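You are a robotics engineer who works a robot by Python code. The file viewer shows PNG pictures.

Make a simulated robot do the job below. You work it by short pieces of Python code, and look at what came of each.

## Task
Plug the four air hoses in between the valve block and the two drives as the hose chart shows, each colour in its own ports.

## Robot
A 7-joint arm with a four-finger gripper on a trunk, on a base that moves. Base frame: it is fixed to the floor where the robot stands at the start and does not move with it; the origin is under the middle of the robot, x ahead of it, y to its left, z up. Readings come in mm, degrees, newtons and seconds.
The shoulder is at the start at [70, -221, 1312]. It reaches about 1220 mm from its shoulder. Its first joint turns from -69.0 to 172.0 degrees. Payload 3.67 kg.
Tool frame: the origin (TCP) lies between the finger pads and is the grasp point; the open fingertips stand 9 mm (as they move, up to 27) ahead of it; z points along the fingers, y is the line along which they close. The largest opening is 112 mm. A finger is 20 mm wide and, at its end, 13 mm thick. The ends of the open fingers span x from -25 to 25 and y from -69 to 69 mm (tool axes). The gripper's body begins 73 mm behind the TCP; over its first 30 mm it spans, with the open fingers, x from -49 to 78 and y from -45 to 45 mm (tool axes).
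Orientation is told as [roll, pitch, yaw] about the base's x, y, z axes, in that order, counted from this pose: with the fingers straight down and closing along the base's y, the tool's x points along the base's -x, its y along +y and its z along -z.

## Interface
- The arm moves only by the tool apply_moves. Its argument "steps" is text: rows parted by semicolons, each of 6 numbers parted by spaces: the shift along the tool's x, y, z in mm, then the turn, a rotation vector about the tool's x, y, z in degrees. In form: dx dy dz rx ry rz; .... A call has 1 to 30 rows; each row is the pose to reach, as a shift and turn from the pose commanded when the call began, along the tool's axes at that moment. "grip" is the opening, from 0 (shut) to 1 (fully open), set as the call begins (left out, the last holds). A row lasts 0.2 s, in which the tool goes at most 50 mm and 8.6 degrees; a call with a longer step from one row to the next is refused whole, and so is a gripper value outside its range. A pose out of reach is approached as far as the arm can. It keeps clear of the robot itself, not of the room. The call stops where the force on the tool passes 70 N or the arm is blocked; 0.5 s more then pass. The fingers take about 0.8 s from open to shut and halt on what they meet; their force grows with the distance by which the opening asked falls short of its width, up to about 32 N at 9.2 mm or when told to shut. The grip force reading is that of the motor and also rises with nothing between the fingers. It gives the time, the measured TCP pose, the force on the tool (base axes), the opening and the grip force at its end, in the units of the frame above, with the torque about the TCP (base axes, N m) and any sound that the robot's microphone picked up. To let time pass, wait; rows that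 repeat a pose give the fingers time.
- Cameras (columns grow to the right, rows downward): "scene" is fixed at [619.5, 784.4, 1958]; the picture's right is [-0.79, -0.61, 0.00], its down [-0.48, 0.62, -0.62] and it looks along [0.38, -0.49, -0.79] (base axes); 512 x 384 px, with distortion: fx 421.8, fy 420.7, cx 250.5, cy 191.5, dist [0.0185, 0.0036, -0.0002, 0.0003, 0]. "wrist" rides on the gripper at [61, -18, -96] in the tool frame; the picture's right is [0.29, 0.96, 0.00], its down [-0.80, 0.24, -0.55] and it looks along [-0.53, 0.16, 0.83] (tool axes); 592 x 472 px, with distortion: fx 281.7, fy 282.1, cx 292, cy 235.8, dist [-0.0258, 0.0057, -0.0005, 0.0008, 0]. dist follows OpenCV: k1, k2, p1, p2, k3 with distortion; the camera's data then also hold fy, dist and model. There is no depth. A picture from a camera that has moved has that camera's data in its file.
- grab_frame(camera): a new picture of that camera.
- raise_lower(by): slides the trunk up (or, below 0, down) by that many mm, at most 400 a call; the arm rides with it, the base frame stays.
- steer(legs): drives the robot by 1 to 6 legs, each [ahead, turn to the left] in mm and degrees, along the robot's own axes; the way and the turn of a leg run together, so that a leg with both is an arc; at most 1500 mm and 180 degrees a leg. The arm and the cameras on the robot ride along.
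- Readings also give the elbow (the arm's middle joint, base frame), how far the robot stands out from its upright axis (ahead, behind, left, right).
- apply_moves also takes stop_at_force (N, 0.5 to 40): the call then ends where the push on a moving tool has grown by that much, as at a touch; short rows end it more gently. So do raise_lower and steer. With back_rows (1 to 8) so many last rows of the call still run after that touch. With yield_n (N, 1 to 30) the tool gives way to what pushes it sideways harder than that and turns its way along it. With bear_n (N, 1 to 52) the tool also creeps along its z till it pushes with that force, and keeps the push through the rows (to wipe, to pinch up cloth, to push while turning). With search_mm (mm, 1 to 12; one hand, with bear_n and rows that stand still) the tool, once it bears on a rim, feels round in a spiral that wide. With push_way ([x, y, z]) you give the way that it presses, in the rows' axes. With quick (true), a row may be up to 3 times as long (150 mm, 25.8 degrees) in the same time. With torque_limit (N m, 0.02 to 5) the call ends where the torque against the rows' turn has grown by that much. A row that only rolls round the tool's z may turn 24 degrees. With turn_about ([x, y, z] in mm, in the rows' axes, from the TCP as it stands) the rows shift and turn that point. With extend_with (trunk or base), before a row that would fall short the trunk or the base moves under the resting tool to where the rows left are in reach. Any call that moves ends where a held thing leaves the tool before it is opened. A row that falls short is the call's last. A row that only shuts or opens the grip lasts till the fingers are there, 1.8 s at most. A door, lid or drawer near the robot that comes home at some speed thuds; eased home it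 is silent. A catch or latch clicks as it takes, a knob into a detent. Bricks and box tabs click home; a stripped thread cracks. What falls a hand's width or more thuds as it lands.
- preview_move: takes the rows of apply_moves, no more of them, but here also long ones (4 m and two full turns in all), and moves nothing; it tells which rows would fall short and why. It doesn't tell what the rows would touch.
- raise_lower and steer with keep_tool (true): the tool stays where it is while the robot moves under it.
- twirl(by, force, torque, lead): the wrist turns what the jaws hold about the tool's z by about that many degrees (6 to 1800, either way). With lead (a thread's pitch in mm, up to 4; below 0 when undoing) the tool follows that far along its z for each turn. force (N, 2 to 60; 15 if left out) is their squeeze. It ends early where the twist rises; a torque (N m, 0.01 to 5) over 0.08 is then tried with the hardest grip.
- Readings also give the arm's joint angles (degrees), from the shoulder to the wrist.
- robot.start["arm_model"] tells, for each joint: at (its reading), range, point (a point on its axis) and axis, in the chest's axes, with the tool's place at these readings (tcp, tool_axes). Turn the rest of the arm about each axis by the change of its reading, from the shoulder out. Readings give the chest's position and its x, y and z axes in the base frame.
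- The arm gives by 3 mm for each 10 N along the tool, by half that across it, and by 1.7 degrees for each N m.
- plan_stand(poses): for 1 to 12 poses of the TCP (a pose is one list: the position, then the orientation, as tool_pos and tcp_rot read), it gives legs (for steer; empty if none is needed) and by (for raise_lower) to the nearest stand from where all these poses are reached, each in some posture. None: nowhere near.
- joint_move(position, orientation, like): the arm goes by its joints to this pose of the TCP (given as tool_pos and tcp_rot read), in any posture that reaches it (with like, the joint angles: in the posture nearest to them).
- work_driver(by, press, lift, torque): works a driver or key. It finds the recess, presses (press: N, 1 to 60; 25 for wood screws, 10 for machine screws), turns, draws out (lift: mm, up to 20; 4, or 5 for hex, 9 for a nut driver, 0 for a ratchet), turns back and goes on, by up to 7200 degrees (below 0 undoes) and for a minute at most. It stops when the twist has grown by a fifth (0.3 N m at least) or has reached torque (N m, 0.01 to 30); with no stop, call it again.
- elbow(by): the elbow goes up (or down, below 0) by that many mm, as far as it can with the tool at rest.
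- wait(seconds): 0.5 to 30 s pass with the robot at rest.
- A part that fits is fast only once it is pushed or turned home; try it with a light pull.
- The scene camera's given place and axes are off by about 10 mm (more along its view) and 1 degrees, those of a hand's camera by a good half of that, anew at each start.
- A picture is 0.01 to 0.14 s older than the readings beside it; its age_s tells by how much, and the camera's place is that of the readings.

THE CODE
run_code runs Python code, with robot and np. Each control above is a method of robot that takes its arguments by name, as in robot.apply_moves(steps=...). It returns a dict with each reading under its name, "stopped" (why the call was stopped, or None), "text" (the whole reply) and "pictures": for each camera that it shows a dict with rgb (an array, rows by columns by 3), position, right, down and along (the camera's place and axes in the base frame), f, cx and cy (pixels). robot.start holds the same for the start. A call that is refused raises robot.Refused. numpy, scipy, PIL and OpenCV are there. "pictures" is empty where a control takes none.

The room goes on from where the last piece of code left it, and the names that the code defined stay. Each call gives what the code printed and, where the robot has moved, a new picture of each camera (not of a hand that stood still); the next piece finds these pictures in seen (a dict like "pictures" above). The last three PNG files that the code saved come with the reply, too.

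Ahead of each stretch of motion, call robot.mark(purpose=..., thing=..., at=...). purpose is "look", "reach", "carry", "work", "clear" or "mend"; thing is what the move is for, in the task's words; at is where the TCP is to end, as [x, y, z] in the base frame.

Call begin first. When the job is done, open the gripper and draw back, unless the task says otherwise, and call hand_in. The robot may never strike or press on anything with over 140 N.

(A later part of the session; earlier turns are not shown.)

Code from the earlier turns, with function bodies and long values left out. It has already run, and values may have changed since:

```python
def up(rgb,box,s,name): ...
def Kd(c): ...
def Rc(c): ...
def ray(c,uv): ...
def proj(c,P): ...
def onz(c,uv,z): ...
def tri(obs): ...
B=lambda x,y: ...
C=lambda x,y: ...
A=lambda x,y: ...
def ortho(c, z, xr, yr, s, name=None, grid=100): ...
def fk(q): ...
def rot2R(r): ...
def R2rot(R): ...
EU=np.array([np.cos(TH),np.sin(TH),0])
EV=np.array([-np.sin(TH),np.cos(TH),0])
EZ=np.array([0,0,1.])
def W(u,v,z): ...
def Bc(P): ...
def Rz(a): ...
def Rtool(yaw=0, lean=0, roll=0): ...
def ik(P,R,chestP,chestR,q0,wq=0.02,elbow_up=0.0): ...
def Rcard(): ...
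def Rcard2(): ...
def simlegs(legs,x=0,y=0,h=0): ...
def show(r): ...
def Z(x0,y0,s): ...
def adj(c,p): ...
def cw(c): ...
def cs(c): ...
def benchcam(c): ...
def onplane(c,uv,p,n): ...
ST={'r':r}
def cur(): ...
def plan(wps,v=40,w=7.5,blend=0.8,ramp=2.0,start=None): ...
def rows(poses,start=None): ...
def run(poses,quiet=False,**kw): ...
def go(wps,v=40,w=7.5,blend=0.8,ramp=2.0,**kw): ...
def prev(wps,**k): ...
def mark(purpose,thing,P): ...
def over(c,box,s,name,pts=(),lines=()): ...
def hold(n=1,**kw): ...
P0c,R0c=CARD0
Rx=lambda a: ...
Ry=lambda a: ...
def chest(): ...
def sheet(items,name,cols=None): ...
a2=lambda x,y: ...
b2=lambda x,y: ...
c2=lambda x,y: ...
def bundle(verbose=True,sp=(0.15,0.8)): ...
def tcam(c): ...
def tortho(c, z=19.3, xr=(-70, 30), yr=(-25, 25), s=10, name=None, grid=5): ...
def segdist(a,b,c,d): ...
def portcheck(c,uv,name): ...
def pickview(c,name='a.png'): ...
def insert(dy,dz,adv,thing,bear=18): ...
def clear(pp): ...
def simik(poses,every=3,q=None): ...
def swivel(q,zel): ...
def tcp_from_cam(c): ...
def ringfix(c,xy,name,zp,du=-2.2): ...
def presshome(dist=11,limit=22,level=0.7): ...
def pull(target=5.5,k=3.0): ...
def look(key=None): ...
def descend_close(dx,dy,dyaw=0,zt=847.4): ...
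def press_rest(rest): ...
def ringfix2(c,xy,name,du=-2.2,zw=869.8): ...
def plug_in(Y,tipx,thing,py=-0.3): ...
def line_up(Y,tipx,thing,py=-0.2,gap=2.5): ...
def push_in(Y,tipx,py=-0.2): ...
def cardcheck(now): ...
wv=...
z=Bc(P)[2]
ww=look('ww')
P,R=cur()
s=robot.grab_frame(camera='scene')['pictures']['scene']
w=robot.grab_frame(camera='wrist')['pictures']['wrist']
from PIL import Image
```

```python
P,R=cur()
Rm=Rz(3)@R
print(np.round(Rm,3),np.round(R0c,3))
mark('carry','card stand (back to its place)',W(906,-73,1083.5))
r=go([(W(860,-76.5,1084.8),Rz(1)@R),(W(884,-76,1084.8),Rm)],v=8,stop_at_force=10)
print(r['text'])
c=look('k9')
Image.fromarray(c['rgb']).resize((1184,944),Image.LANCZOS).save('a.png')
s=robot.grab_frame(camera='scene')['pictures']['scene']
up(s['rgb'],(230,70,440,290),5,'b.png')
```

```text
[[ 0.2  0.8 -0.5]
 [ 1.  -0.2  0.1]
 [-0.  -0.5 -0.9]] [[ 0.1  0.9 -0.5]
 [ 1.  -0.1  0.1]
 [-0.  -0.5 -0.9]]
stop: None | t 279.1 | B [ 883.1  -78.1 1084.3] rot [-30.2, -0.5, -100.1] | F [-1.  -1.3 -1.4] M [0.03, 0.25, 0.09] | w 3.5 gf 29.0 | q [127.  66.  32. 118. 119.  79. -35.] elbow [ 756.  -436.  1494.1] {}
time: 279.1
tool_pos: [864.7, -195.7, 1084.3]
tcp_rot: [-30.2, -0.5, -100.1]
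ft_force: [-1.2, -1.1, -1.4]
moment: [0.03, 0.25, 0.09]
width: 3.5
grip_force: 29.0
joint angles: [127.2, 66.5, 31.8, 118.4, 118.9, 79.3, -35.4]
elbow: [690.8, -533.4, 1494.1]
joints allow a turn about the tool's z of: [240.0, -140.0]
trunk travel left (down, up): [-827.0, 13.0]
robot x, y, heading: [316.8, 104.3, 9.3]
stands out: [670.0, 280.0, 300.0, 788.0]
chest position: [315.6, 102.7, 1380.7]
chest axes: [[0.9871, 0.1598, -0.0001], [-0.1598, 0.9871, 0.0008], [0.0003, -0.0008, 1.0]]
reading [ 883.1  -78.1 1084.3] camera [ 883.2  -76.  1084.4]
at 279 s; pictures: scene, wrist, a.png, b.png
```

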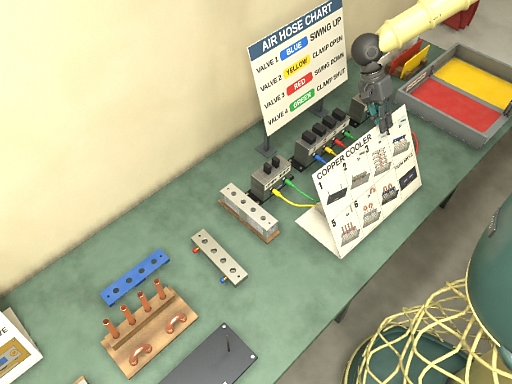

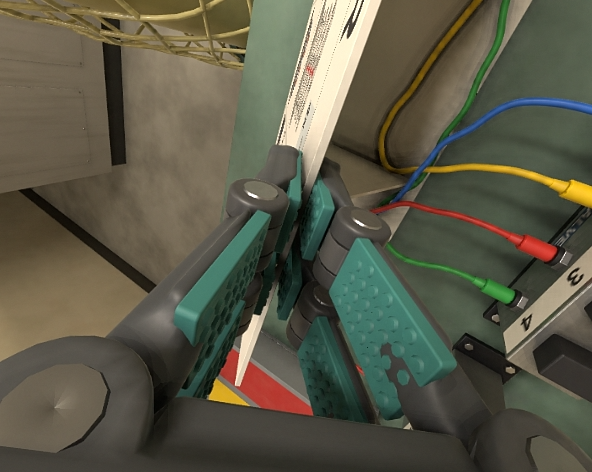

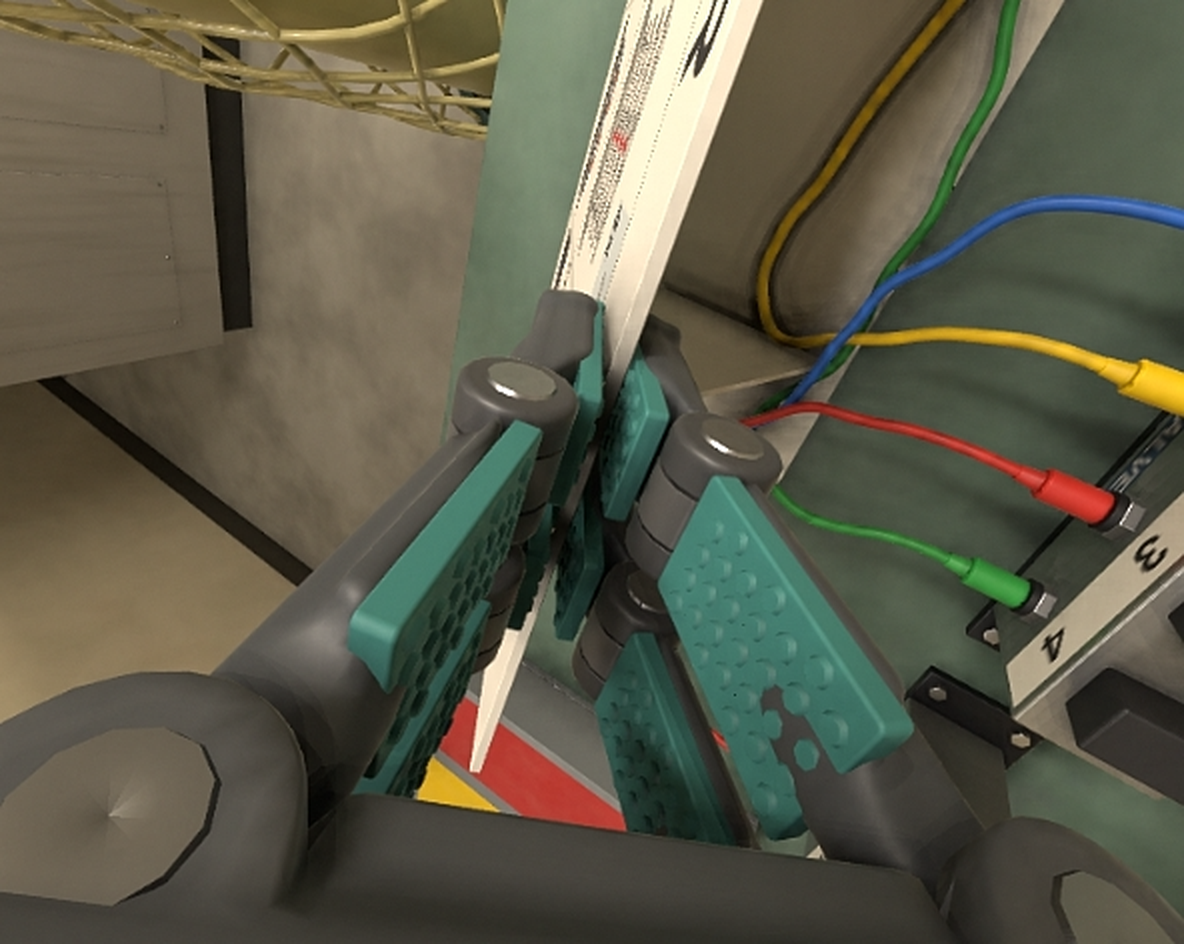

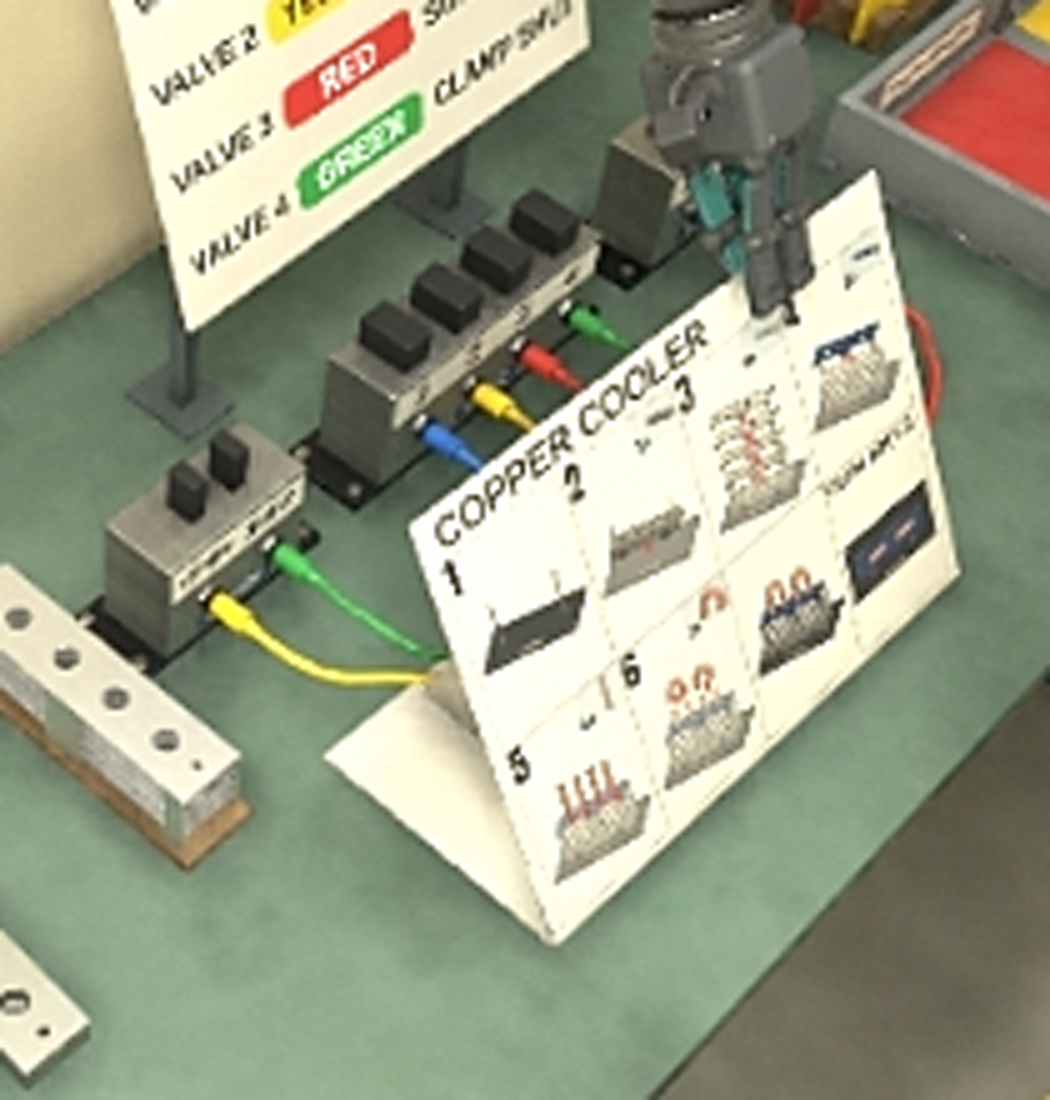

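```python
cardcheck(dict(FL=(553,947),FR=(958,575),RL=(323,757),TL=(409,523),TR=(873,168)))
print(EU,EV)
f=np.array(ST['r']['ft_force']); print(f@EU,f@EV)
ortho(benchcam(cw(c)),826,(760,1080),(-260,160),3,'a.png',50)
```

```text
FL [743.6 236.9 821. ] [-50.  -12.6   0. ] 51.6
FR [ 723.2 -187.5  821. ] [-64.3 -18.5   0. ] 67.0
RL [933.7 231.9 821. ] [-48.1 -20.3   0. ] 52.2
TL [ 903.4  227.1 1083. ] [-40.9 -17.9   0. ] 44.7
TR [ 883.  -194.9 1083. ] [-56.7 -25.9   0. ] 62.3
[ 1.  -0.1  0. ] [0.1 1.  0. ]
-1.0417950356976822 -1.2508649421882705
at 279 s; pictures: a.png
```

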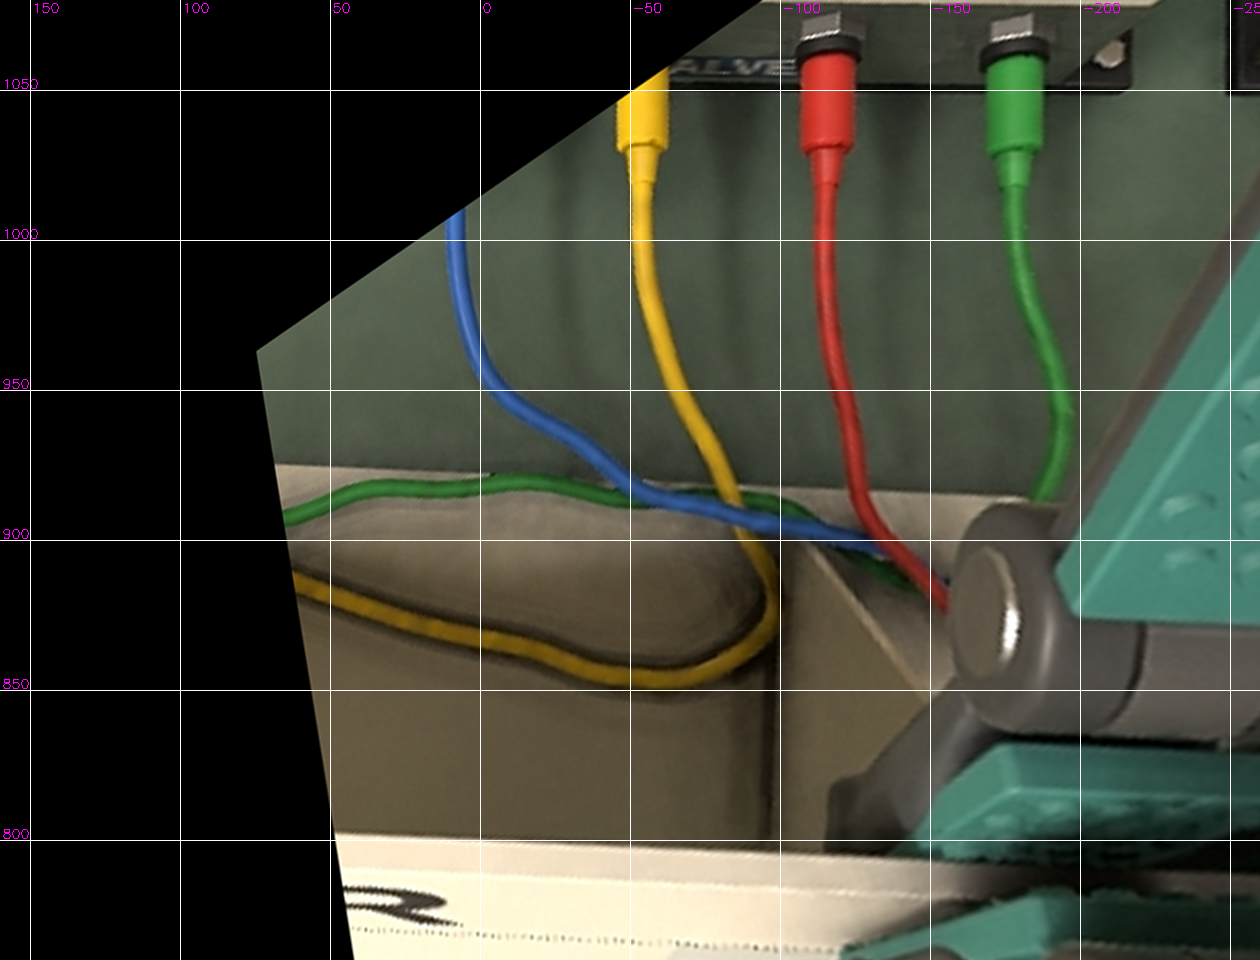

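```python
mark('carry','card stand (back to its place)',W(911,-73,1083.6))
r=go([(W(906,-73.5,1084.8),R0c),(W(911,-73,1083.7),R0c)],v=7,stop_at_force=10)
print(r['text'])
c=look('k10')
ortho(benchcam(cw(c)),826,(760,1080),(-260,160),3,'a.png',50)
s=robot.grab_frame(camera='scene')['pictures']['scene']
up(s['rgb'],(230,70,440,290),5,'b.png')
```

```text
stop: None | t 281.0 | B [ 910.4  -72.2 1082.6] rot [-30.5, -0.3, -97.8] | F [-3.4 -0.5 -1.9] M [0.06, 0.38, 0.19] | w 3.5 gf 29.3 | q [125.  64.  34. 114. 120.  80. -39.] elbow [ 772.9 -417.3 1496.8] {}
time: 281.0
tool_pos: [892.5, -193.5, 1082.6]
tcp_rot: [-30.5, -0.3, -97.8]
ft_force: [-3.4, 0.0, -1.9]
moment: [0.06, 0.38, 0.19]
width: 3.5
grip_force: 29.3
joint angles: [125.1, 63.6, 33.5, 114.5, 120.4, 80.1, -39.4]
elbow: [710.0, -517.1, 1496.8]
joints allow a turn about the tool's z of: [250.0, -130.0]
trunk travel left (down, up): [-827.0, 13.0]
robot x, y, heading: [316.8, 104.3, 9.3]
stands out: [700.0, 280.0, 300.0, 776.0]
chest position: [314.3, 104.6, 1377.9]
chest axes: [[0.9872, 0.1598, -0.0002], [-0.1598, 0.9872, 0.0008], [0.0003, -0.0007, 1.0]]
reading [ 910.4  -72.2 1082.6] camera [ 911.   -72.1 1083.1]
at 281 s; pictures: scene, wrist, a.png, b.png
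```

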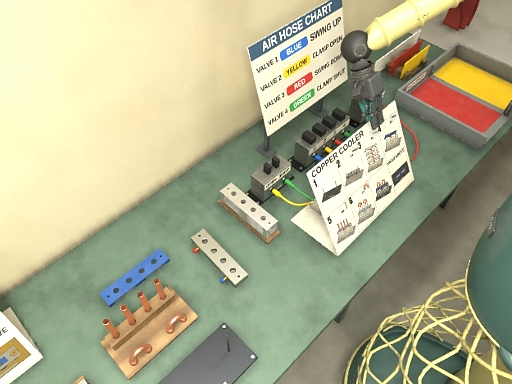

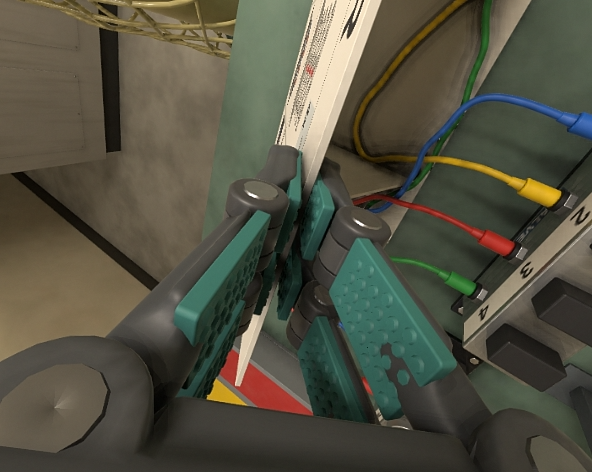

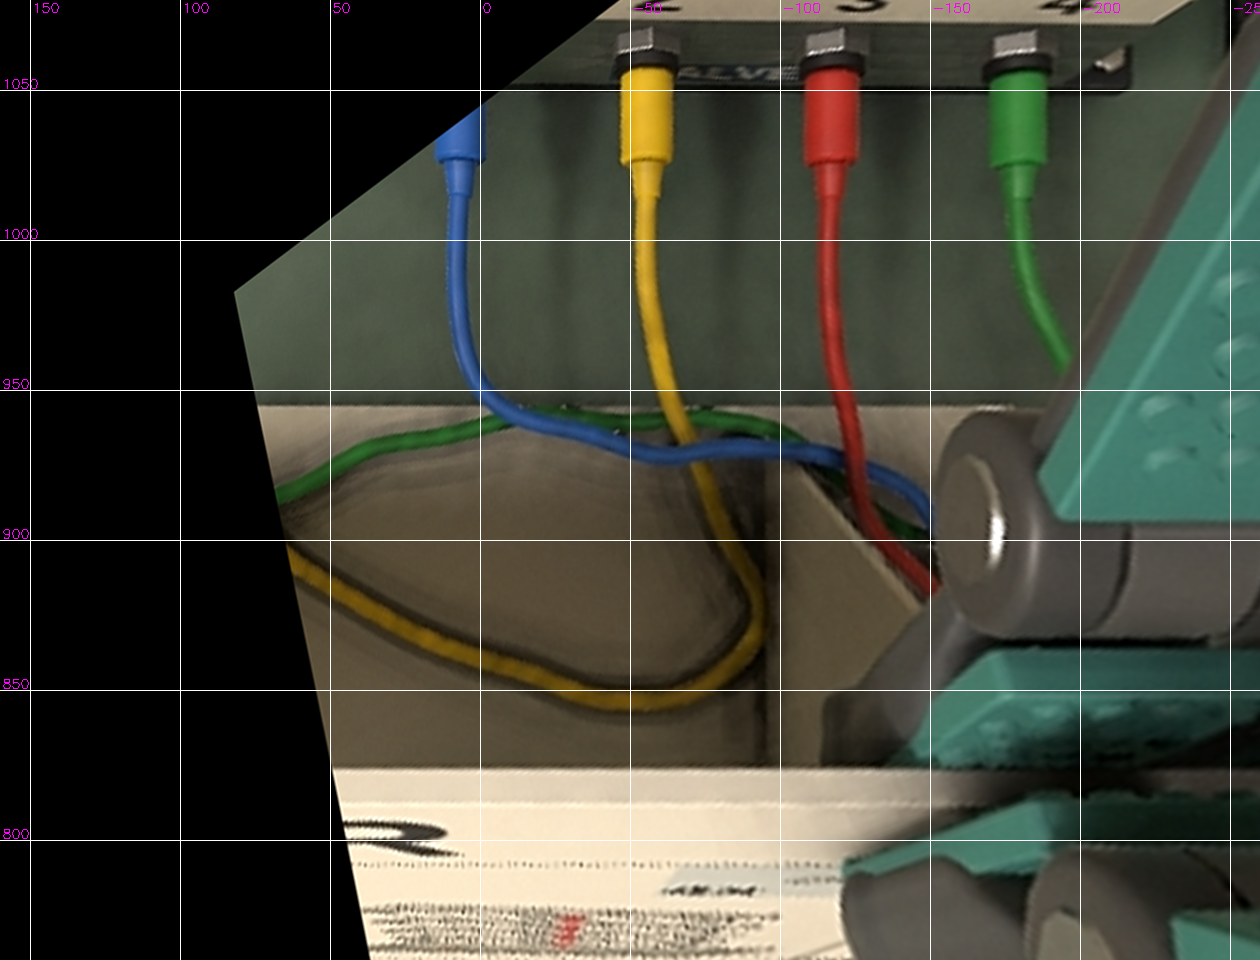

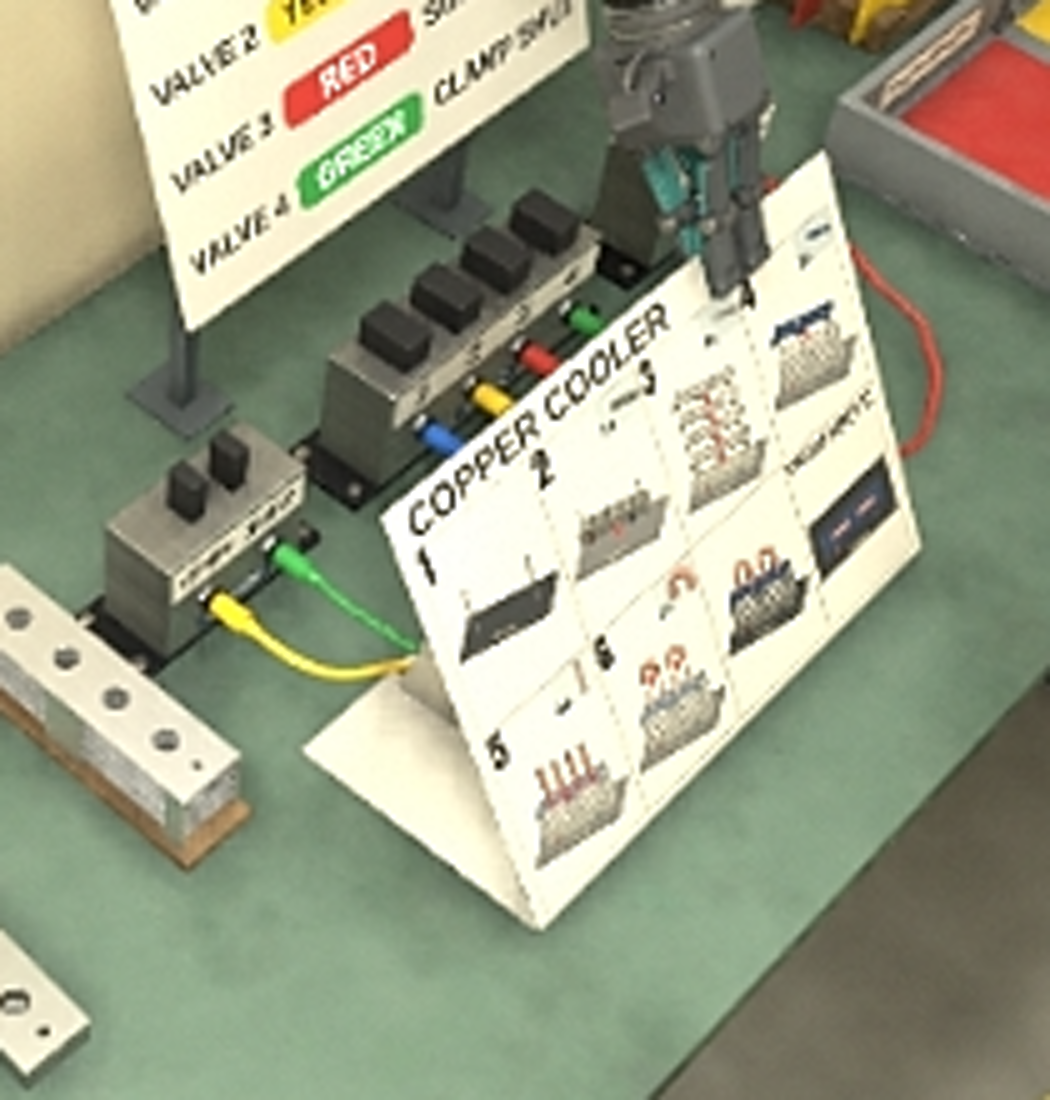

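```python
r=robot.wait(seconds=1.0); ST['r']=r; print(r['ft_force'],r['moment'],r['tool_pos'])
cardcheck(dict(FL=(540,931),FR=(921,546),RL=(302,748),TL=(380,515),TR=(823,150)))
Image.fromarray(c['rgb']).resize((1184,944),Image.LANCZOS).save('a.png')
```

```text
[-2.4, -1.1, -1.6] [0.06, 0.37, 0.21] [892.5, -193.6, 1082.5]
FL [755.9 233.8 821. ] [-37.7 -15.7   0. ] 40.8
FR [ 754.9 -192.   821. ] [-32.6 -23.    0. ] 39.9
RL [947.9 236.3 821. ] [-33.8 -16.    0. ] 37.4
TL [ 918.3  233.9 1083. ] [-26.1 -11.2   0. ] 28.4
TR [ 914.4 -187.5 1083. ] [-25.2 -18.5   0. ] 31.3
at 282 s; pictures: scene, wrist, a.png
```

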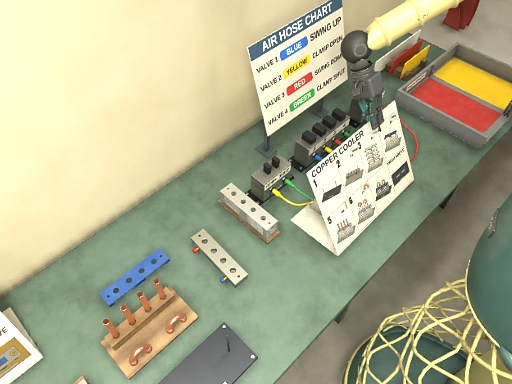

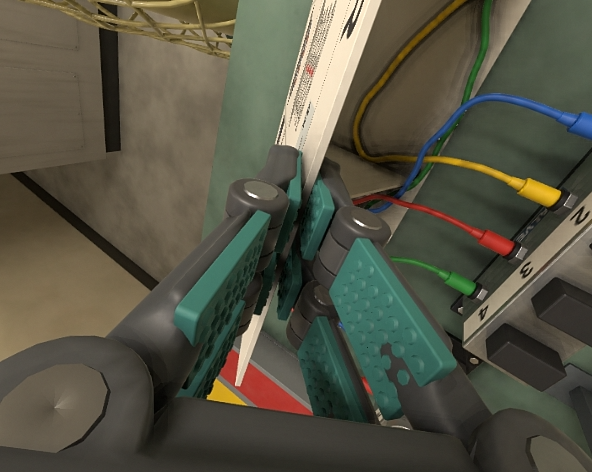

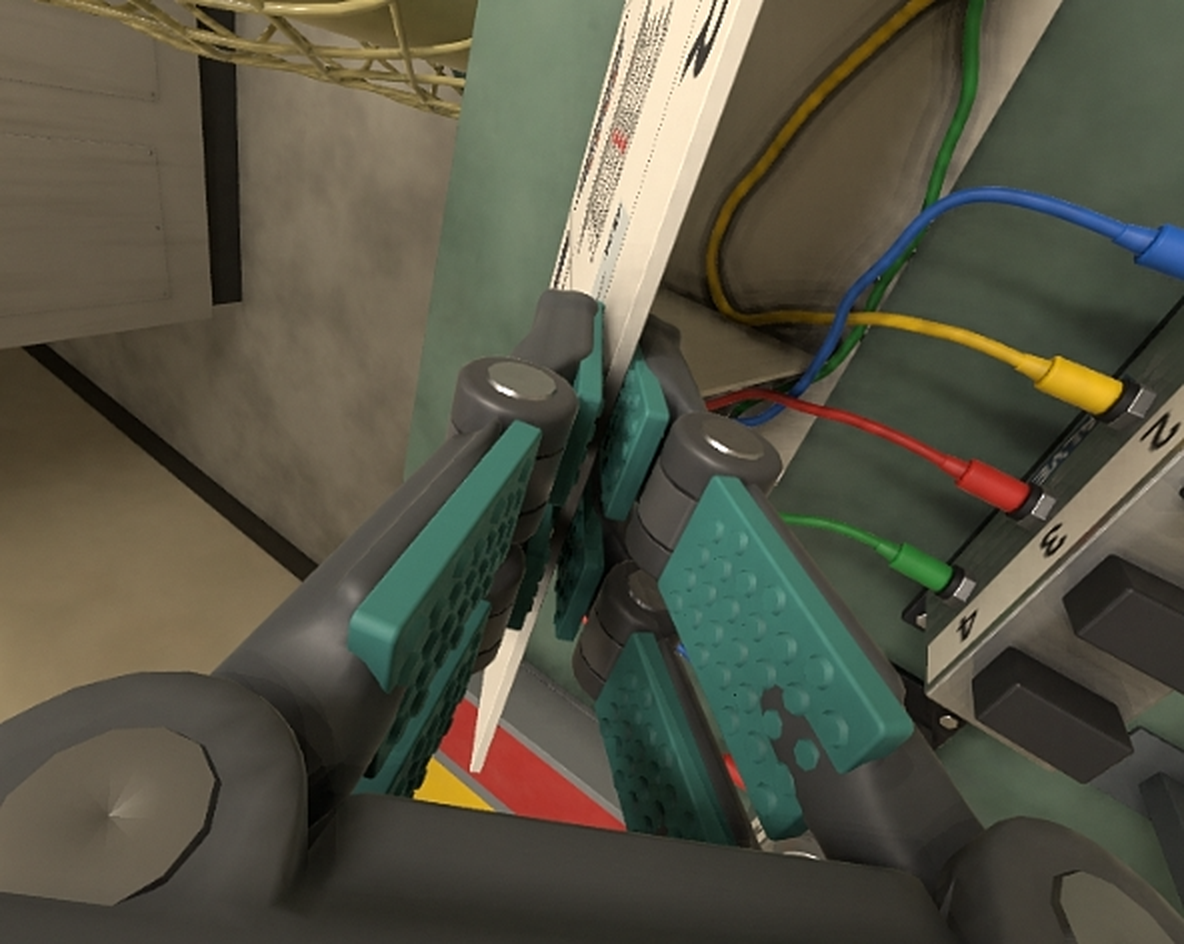

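```python
mark('carry','card stand (back to its place)',W(917,-64,1082.5))
r=go([(W(917,-64,1083.6),R0c),(W(917,-64,1082.4),R0c)],v=5,stop_at_force=8)
r=robot.wait(seconds=0.5); ST['r']=r; print(r['ft_force'],r['moment'],Bc(np.array(r['tool_pos'])))
c=look('k11')
ortho(benchcam(cw(c)),826,(760,1080),(-260,160),3,'a.png',50)
s=robot.grab_frame(camera='scene')['pictures']['scene']
up(s['rgb'],(230,70,440,290),5,'b.png')
```

```text
stop: None | t 283.3 | B [ 918.8  -63.3 1082.9] rot [-29.7, -0.3, -97.9] | F [-1.3 -0.8 -2.9] M [0.0, 0.28, 0.11] | w 3.5 gf 29.5 | q [124.  62.  34. 114. 121.  79. -39.] elbow [ 779.6 -409.4 1503.7] {}
[-1.8, 0.9, -2.7] [0.01, 0.23, 0.08] [ 918.6  -63.4 1082.8]
reading [ 918.6  -63.4 1082.8] camera [ 918.2  -61.8 1083. ]
at 284 s; pictures: scene, wrist, a.png, b.png
```

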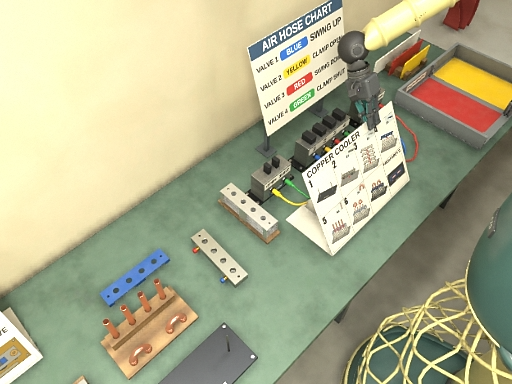

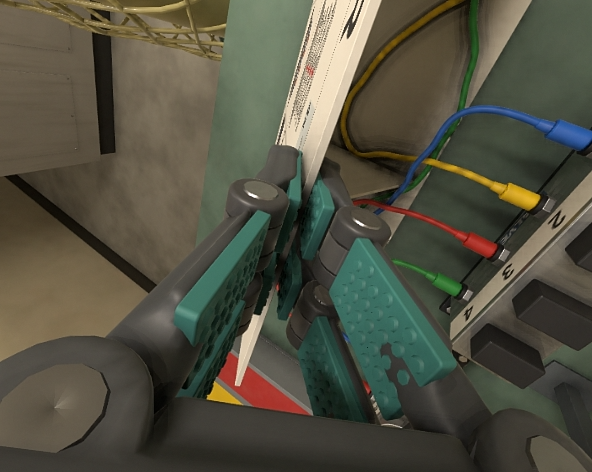

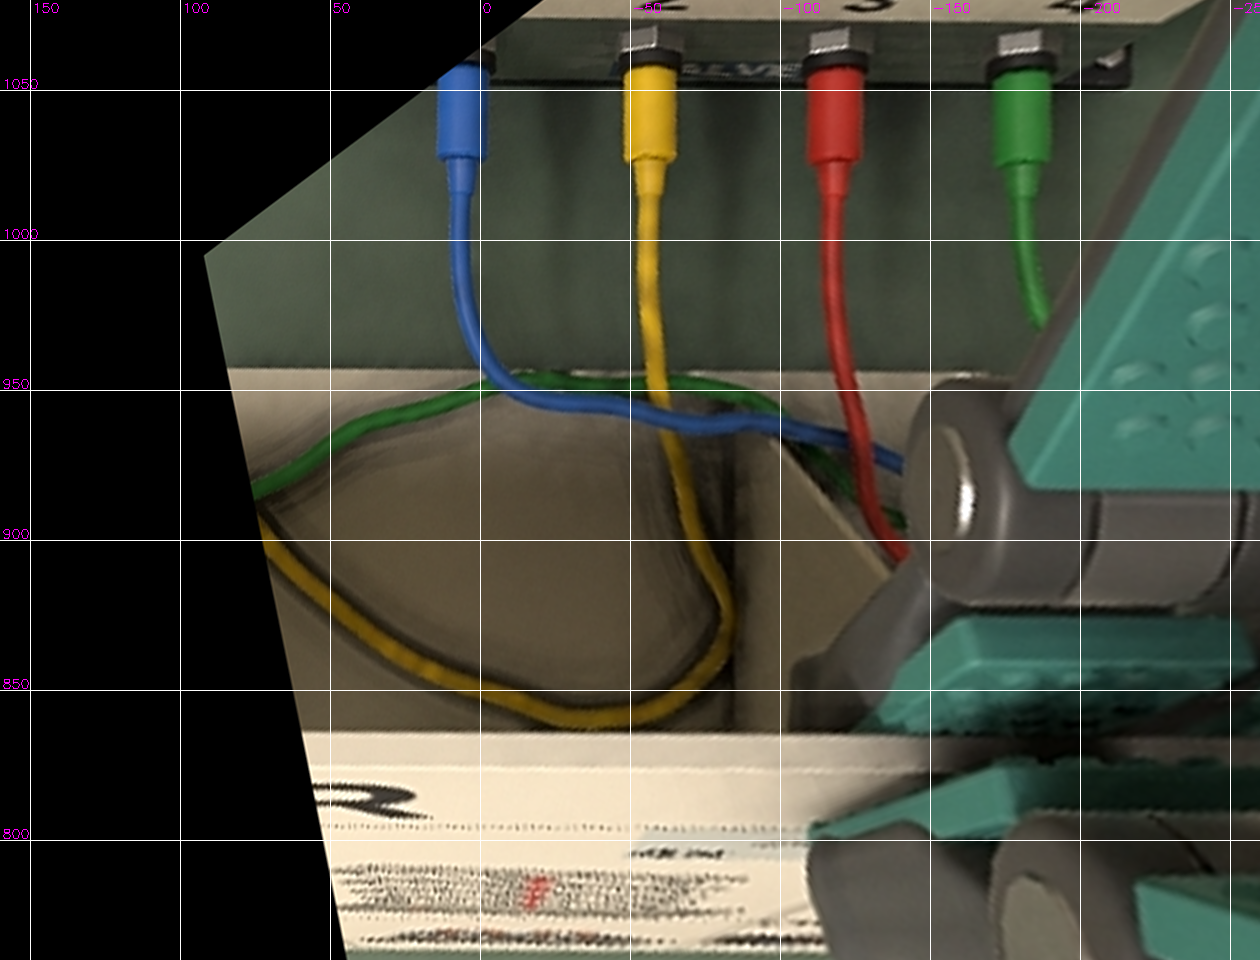

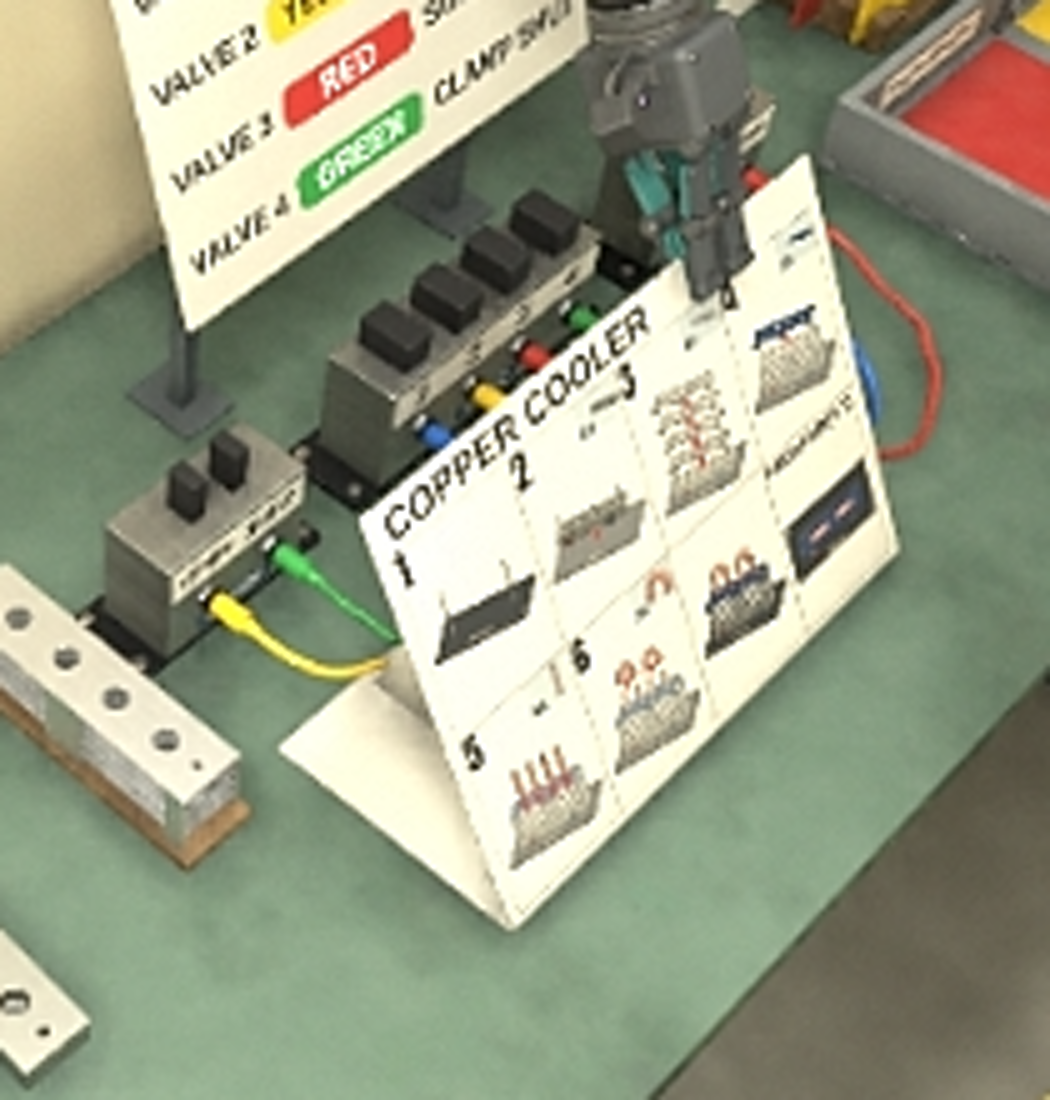

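```python
cardcheck(dict(FL=(513,932),FR=(899,550),RL=(278,748),TL=(357,516),TR=(807,155)))
P,R=cur()
mark('carry','card stand (back to its place)',P-1.8*EZ)
r=run([(P-1.0*EZ,R),(P-1.8*EZ,R)])
P,R=cur()
mark('clear','card stand',P)
r=hold(3,grip=0.4)
c=look('k12')
ortho(benchcam(cw(c)),826,(760,1080),(-260,160),3,'a.png',50)
s=robot.grab_frame(camera='scene')['pictures']['scene']
up(s['rgb'],(230,70,440,290),5,'b.png')
```

```text
FL [767.2 245.9 821. ] [-26.5  -3.6   0. ] 26.7
FR [ 763.8 -178.2  821. ] [-23.7  -9.2   0. ] 25.5
RL [959.  247.2 821. ] [-22.8  -5.    0. ] 23.3
TL [ 926.7  243.2 1083. ] [-17.7  -1.8   0. ] 17.8
TR [ 918.9 -176.6 1083. ] [-20.7  -7.6   0. ] 22.1
stop: None | t 284.3 | B [ 918.9  -63.5 1082.8] rot [-29.7, -0.3, -97.9] | F [-2.7 -1.2  0.4] M [-0.07, 0.33, 0.14] | w 3.5 gf 28.9 | q [124.  62.  34. 114. 121.  79. -39.] elbow [ 780.6 -411.1 1499.1] {}
stop: None | t 285.5 | B [ 917.8  -63.1 1081.8] rot [-28.9, -0.2, -98.3] | F [ 0.2  0.3 -0.7] M [0.01, 0.03, -0.01] | w 44.9 gf 0.1 | q [125.  63.  34. 114. 120.  78. -38.] elbow [ 778.3 -413.6 1500.7] {}
reading [ 917.8  -63.1 1081.8] camera [ 919.3  -62.2 1082.5]
at 286 s; pictures: scene, wrist, a.png, b.png
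```

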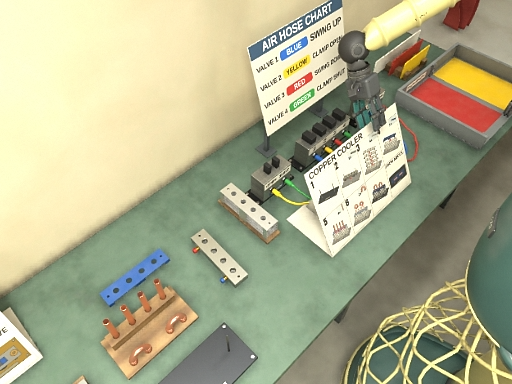

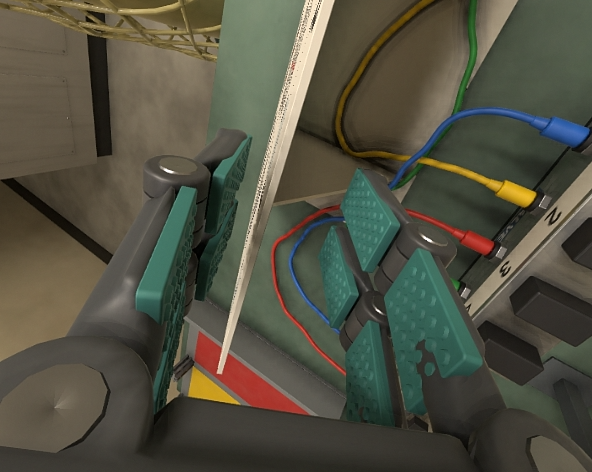

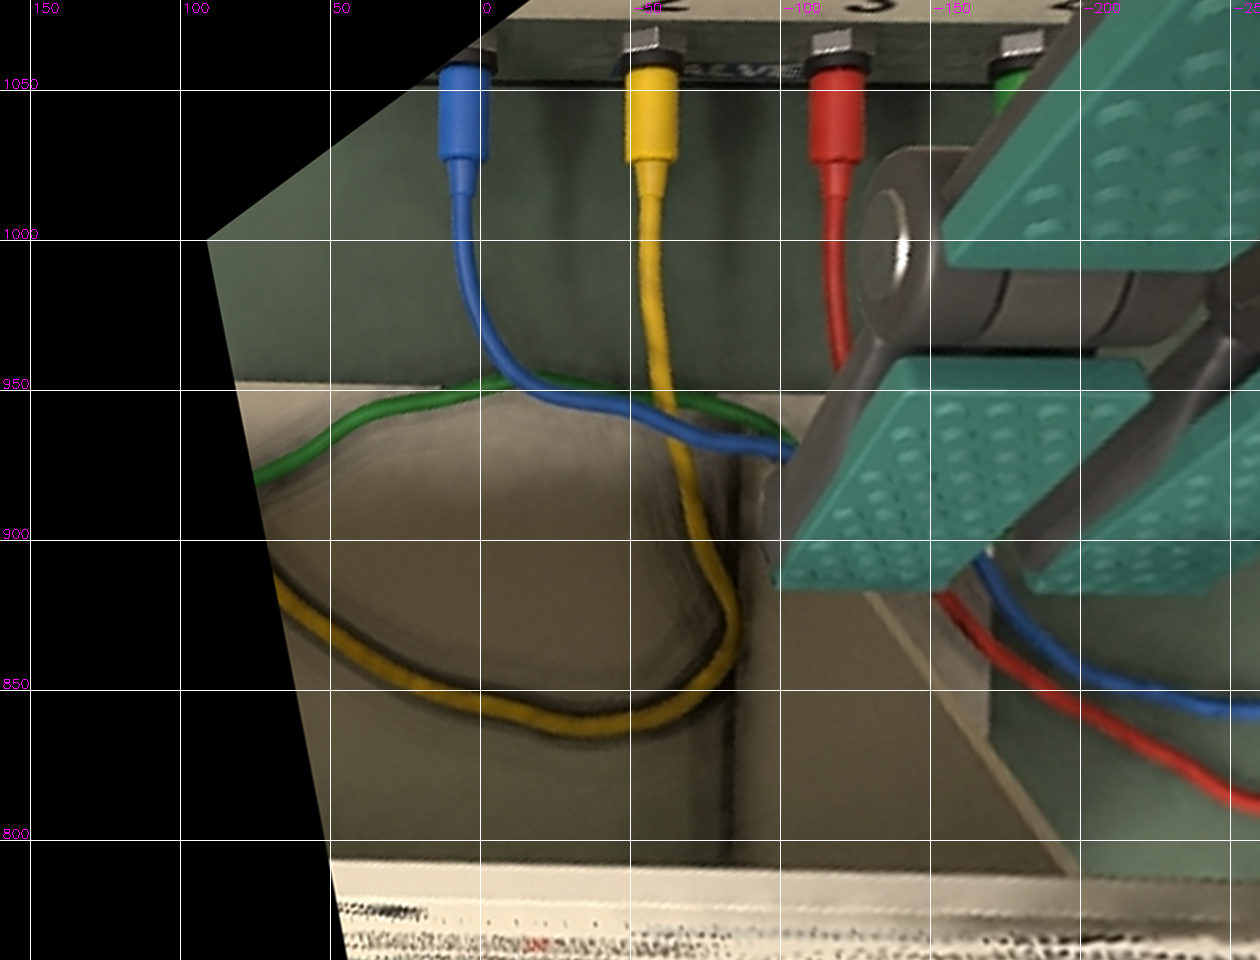

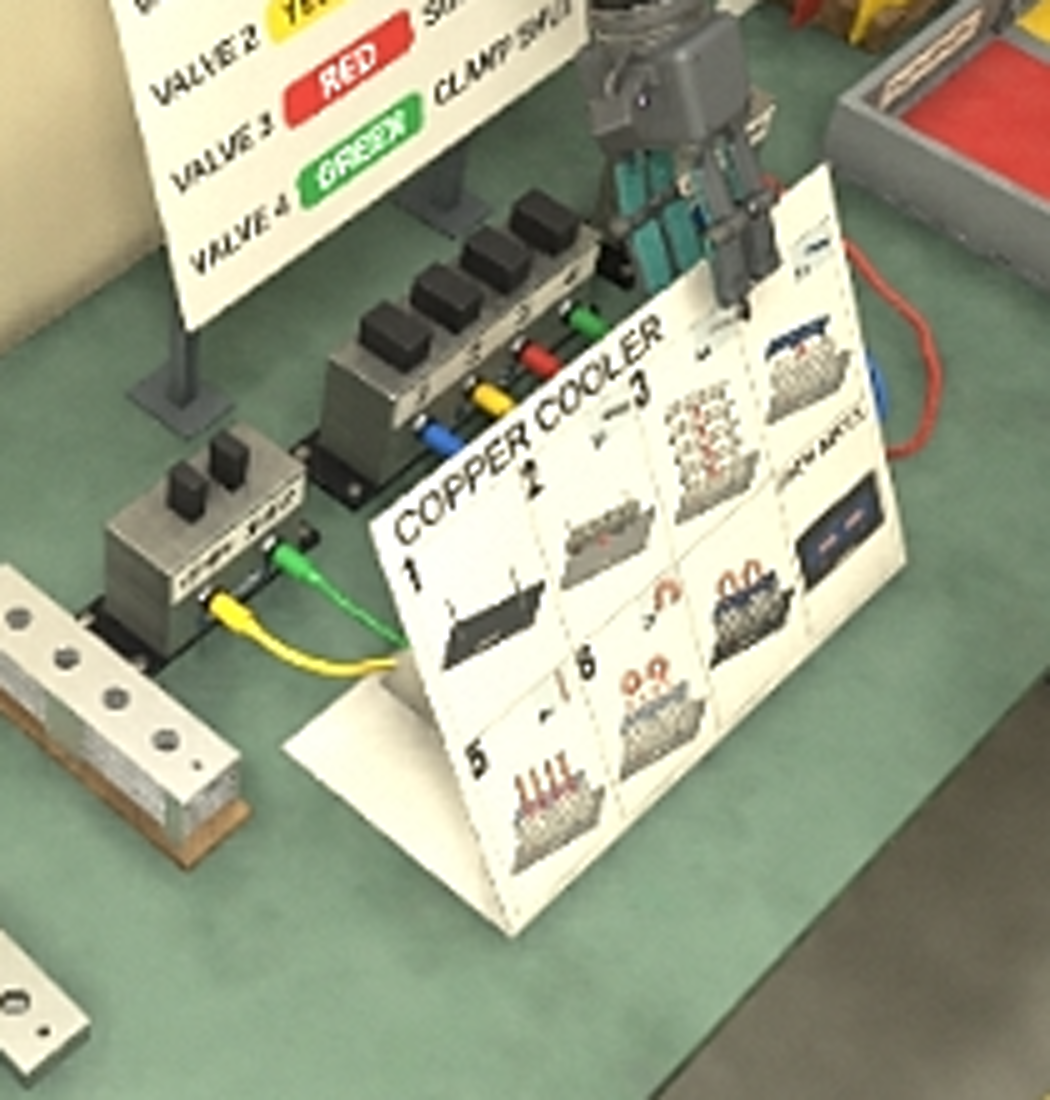

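```python
P,R=cur()
P1=P-65*R[:,2]-5*R[:,1]
Pend=W(900,-300,1225)
wps=[(P1,R),(W(945,-150,1195),R),(Pend,R)]
print(prev(wps))
mark('clear','card stand',Pend)
poses=plan(wps,35,7.5,0.8,2.0)
print(len(poses),[np.round(Bc(p[0])) for p in poses])
```

```text
11 rows: every row is in reach
None
12 [array([ 921.,  -63., 1089.]), array([ 931.,  -65., 1111.]), array([ 940.,  -73., 1137.]), array([ 944.,  -92., 1158.]), array([ 945., -119., 1175.]), array([ 942., -147., 1190.]), array([ 936., -177., 1200.]), array([ 928., -208., 1207.]), array([ 918., -239., 1213.]), array([ 909., -269., 1219.]), array([ 902., -292., 1223.]), array([ 900., -300., 1225.])]
at 286 s; pictures: scene, wrist
```

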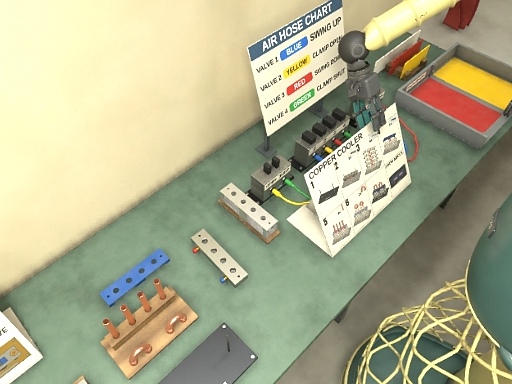

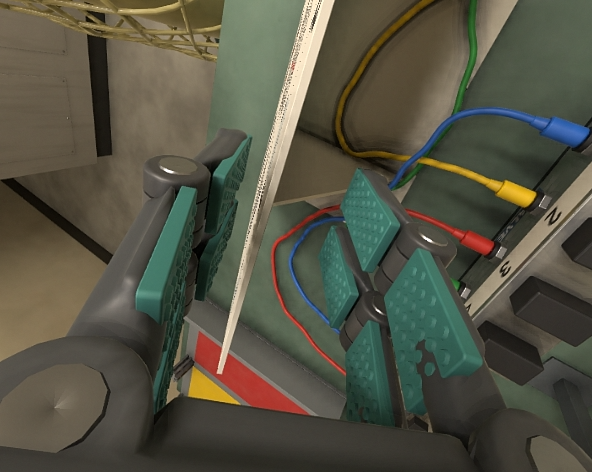

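```python
mark('clear','card stand',Pend)
r=run(poses,grip=1.0)
r=robot.wait(seconds=5); ST['r']=r; print(r['text'])
c=look('k13')
Image.fromarray(c['rgb']).resize((1184,944),Image.LANCZOS).save('a.png')
s=robot.grab_frame(camera='scene')['pictures']['scene']
up(s['rgb'],(230,70,440,290),5,'b.png')
```

```text
stop: None | t 289.6 | B [ 901.1 -301.5 1224.6] rot [-29.0, 0.0, -98.0] | F [ 0.7 -0.2 -0.4] M [0.0, 0.03, 0.01] | w 112.0 gf 0.0 | q [170.  48. -22. 110. 137.  78. -75.] elbow [ 634.6 -395.5 1705. ] {}
time: 294.6
tool_pos: [852.1, -418.0, 1224.5]
tcp_rot: [-29.0, 0.0, -98.0]
ft_force: [-0.9, -0.1, 0.2]
mean force: [0.05, 0.03, -0.02]
moment: [0.01, 0.02, -0.02]
width: 112.0
grip_force: 0.0
joint angles: [169.7, 47.9, -21.5, 110.0, 136.7, 78.5, -75.0]
elbow: [575.9, -477.0, 1705.0]
trunk travel left (down, up): [-827.0, 13.0]
robot x, y, heading: [316.8, 104.3, 9.3]
stands out: [608.0, 280.0, 300.0, 718.0]
chest position: [314.3, 104.6, 1377.6]
chest axes: [[0.9871, 0.1598, -0.0002], [-0.1598, 0.9871, 0.0007], [0.0003, -0.0007, 1.0]]
reading [ 900.4 -300.1 1224.5] camera [ 901.3 -300.8 1224.2]
at 295 s; pictures: scene, wrist, a.png, b.png
```

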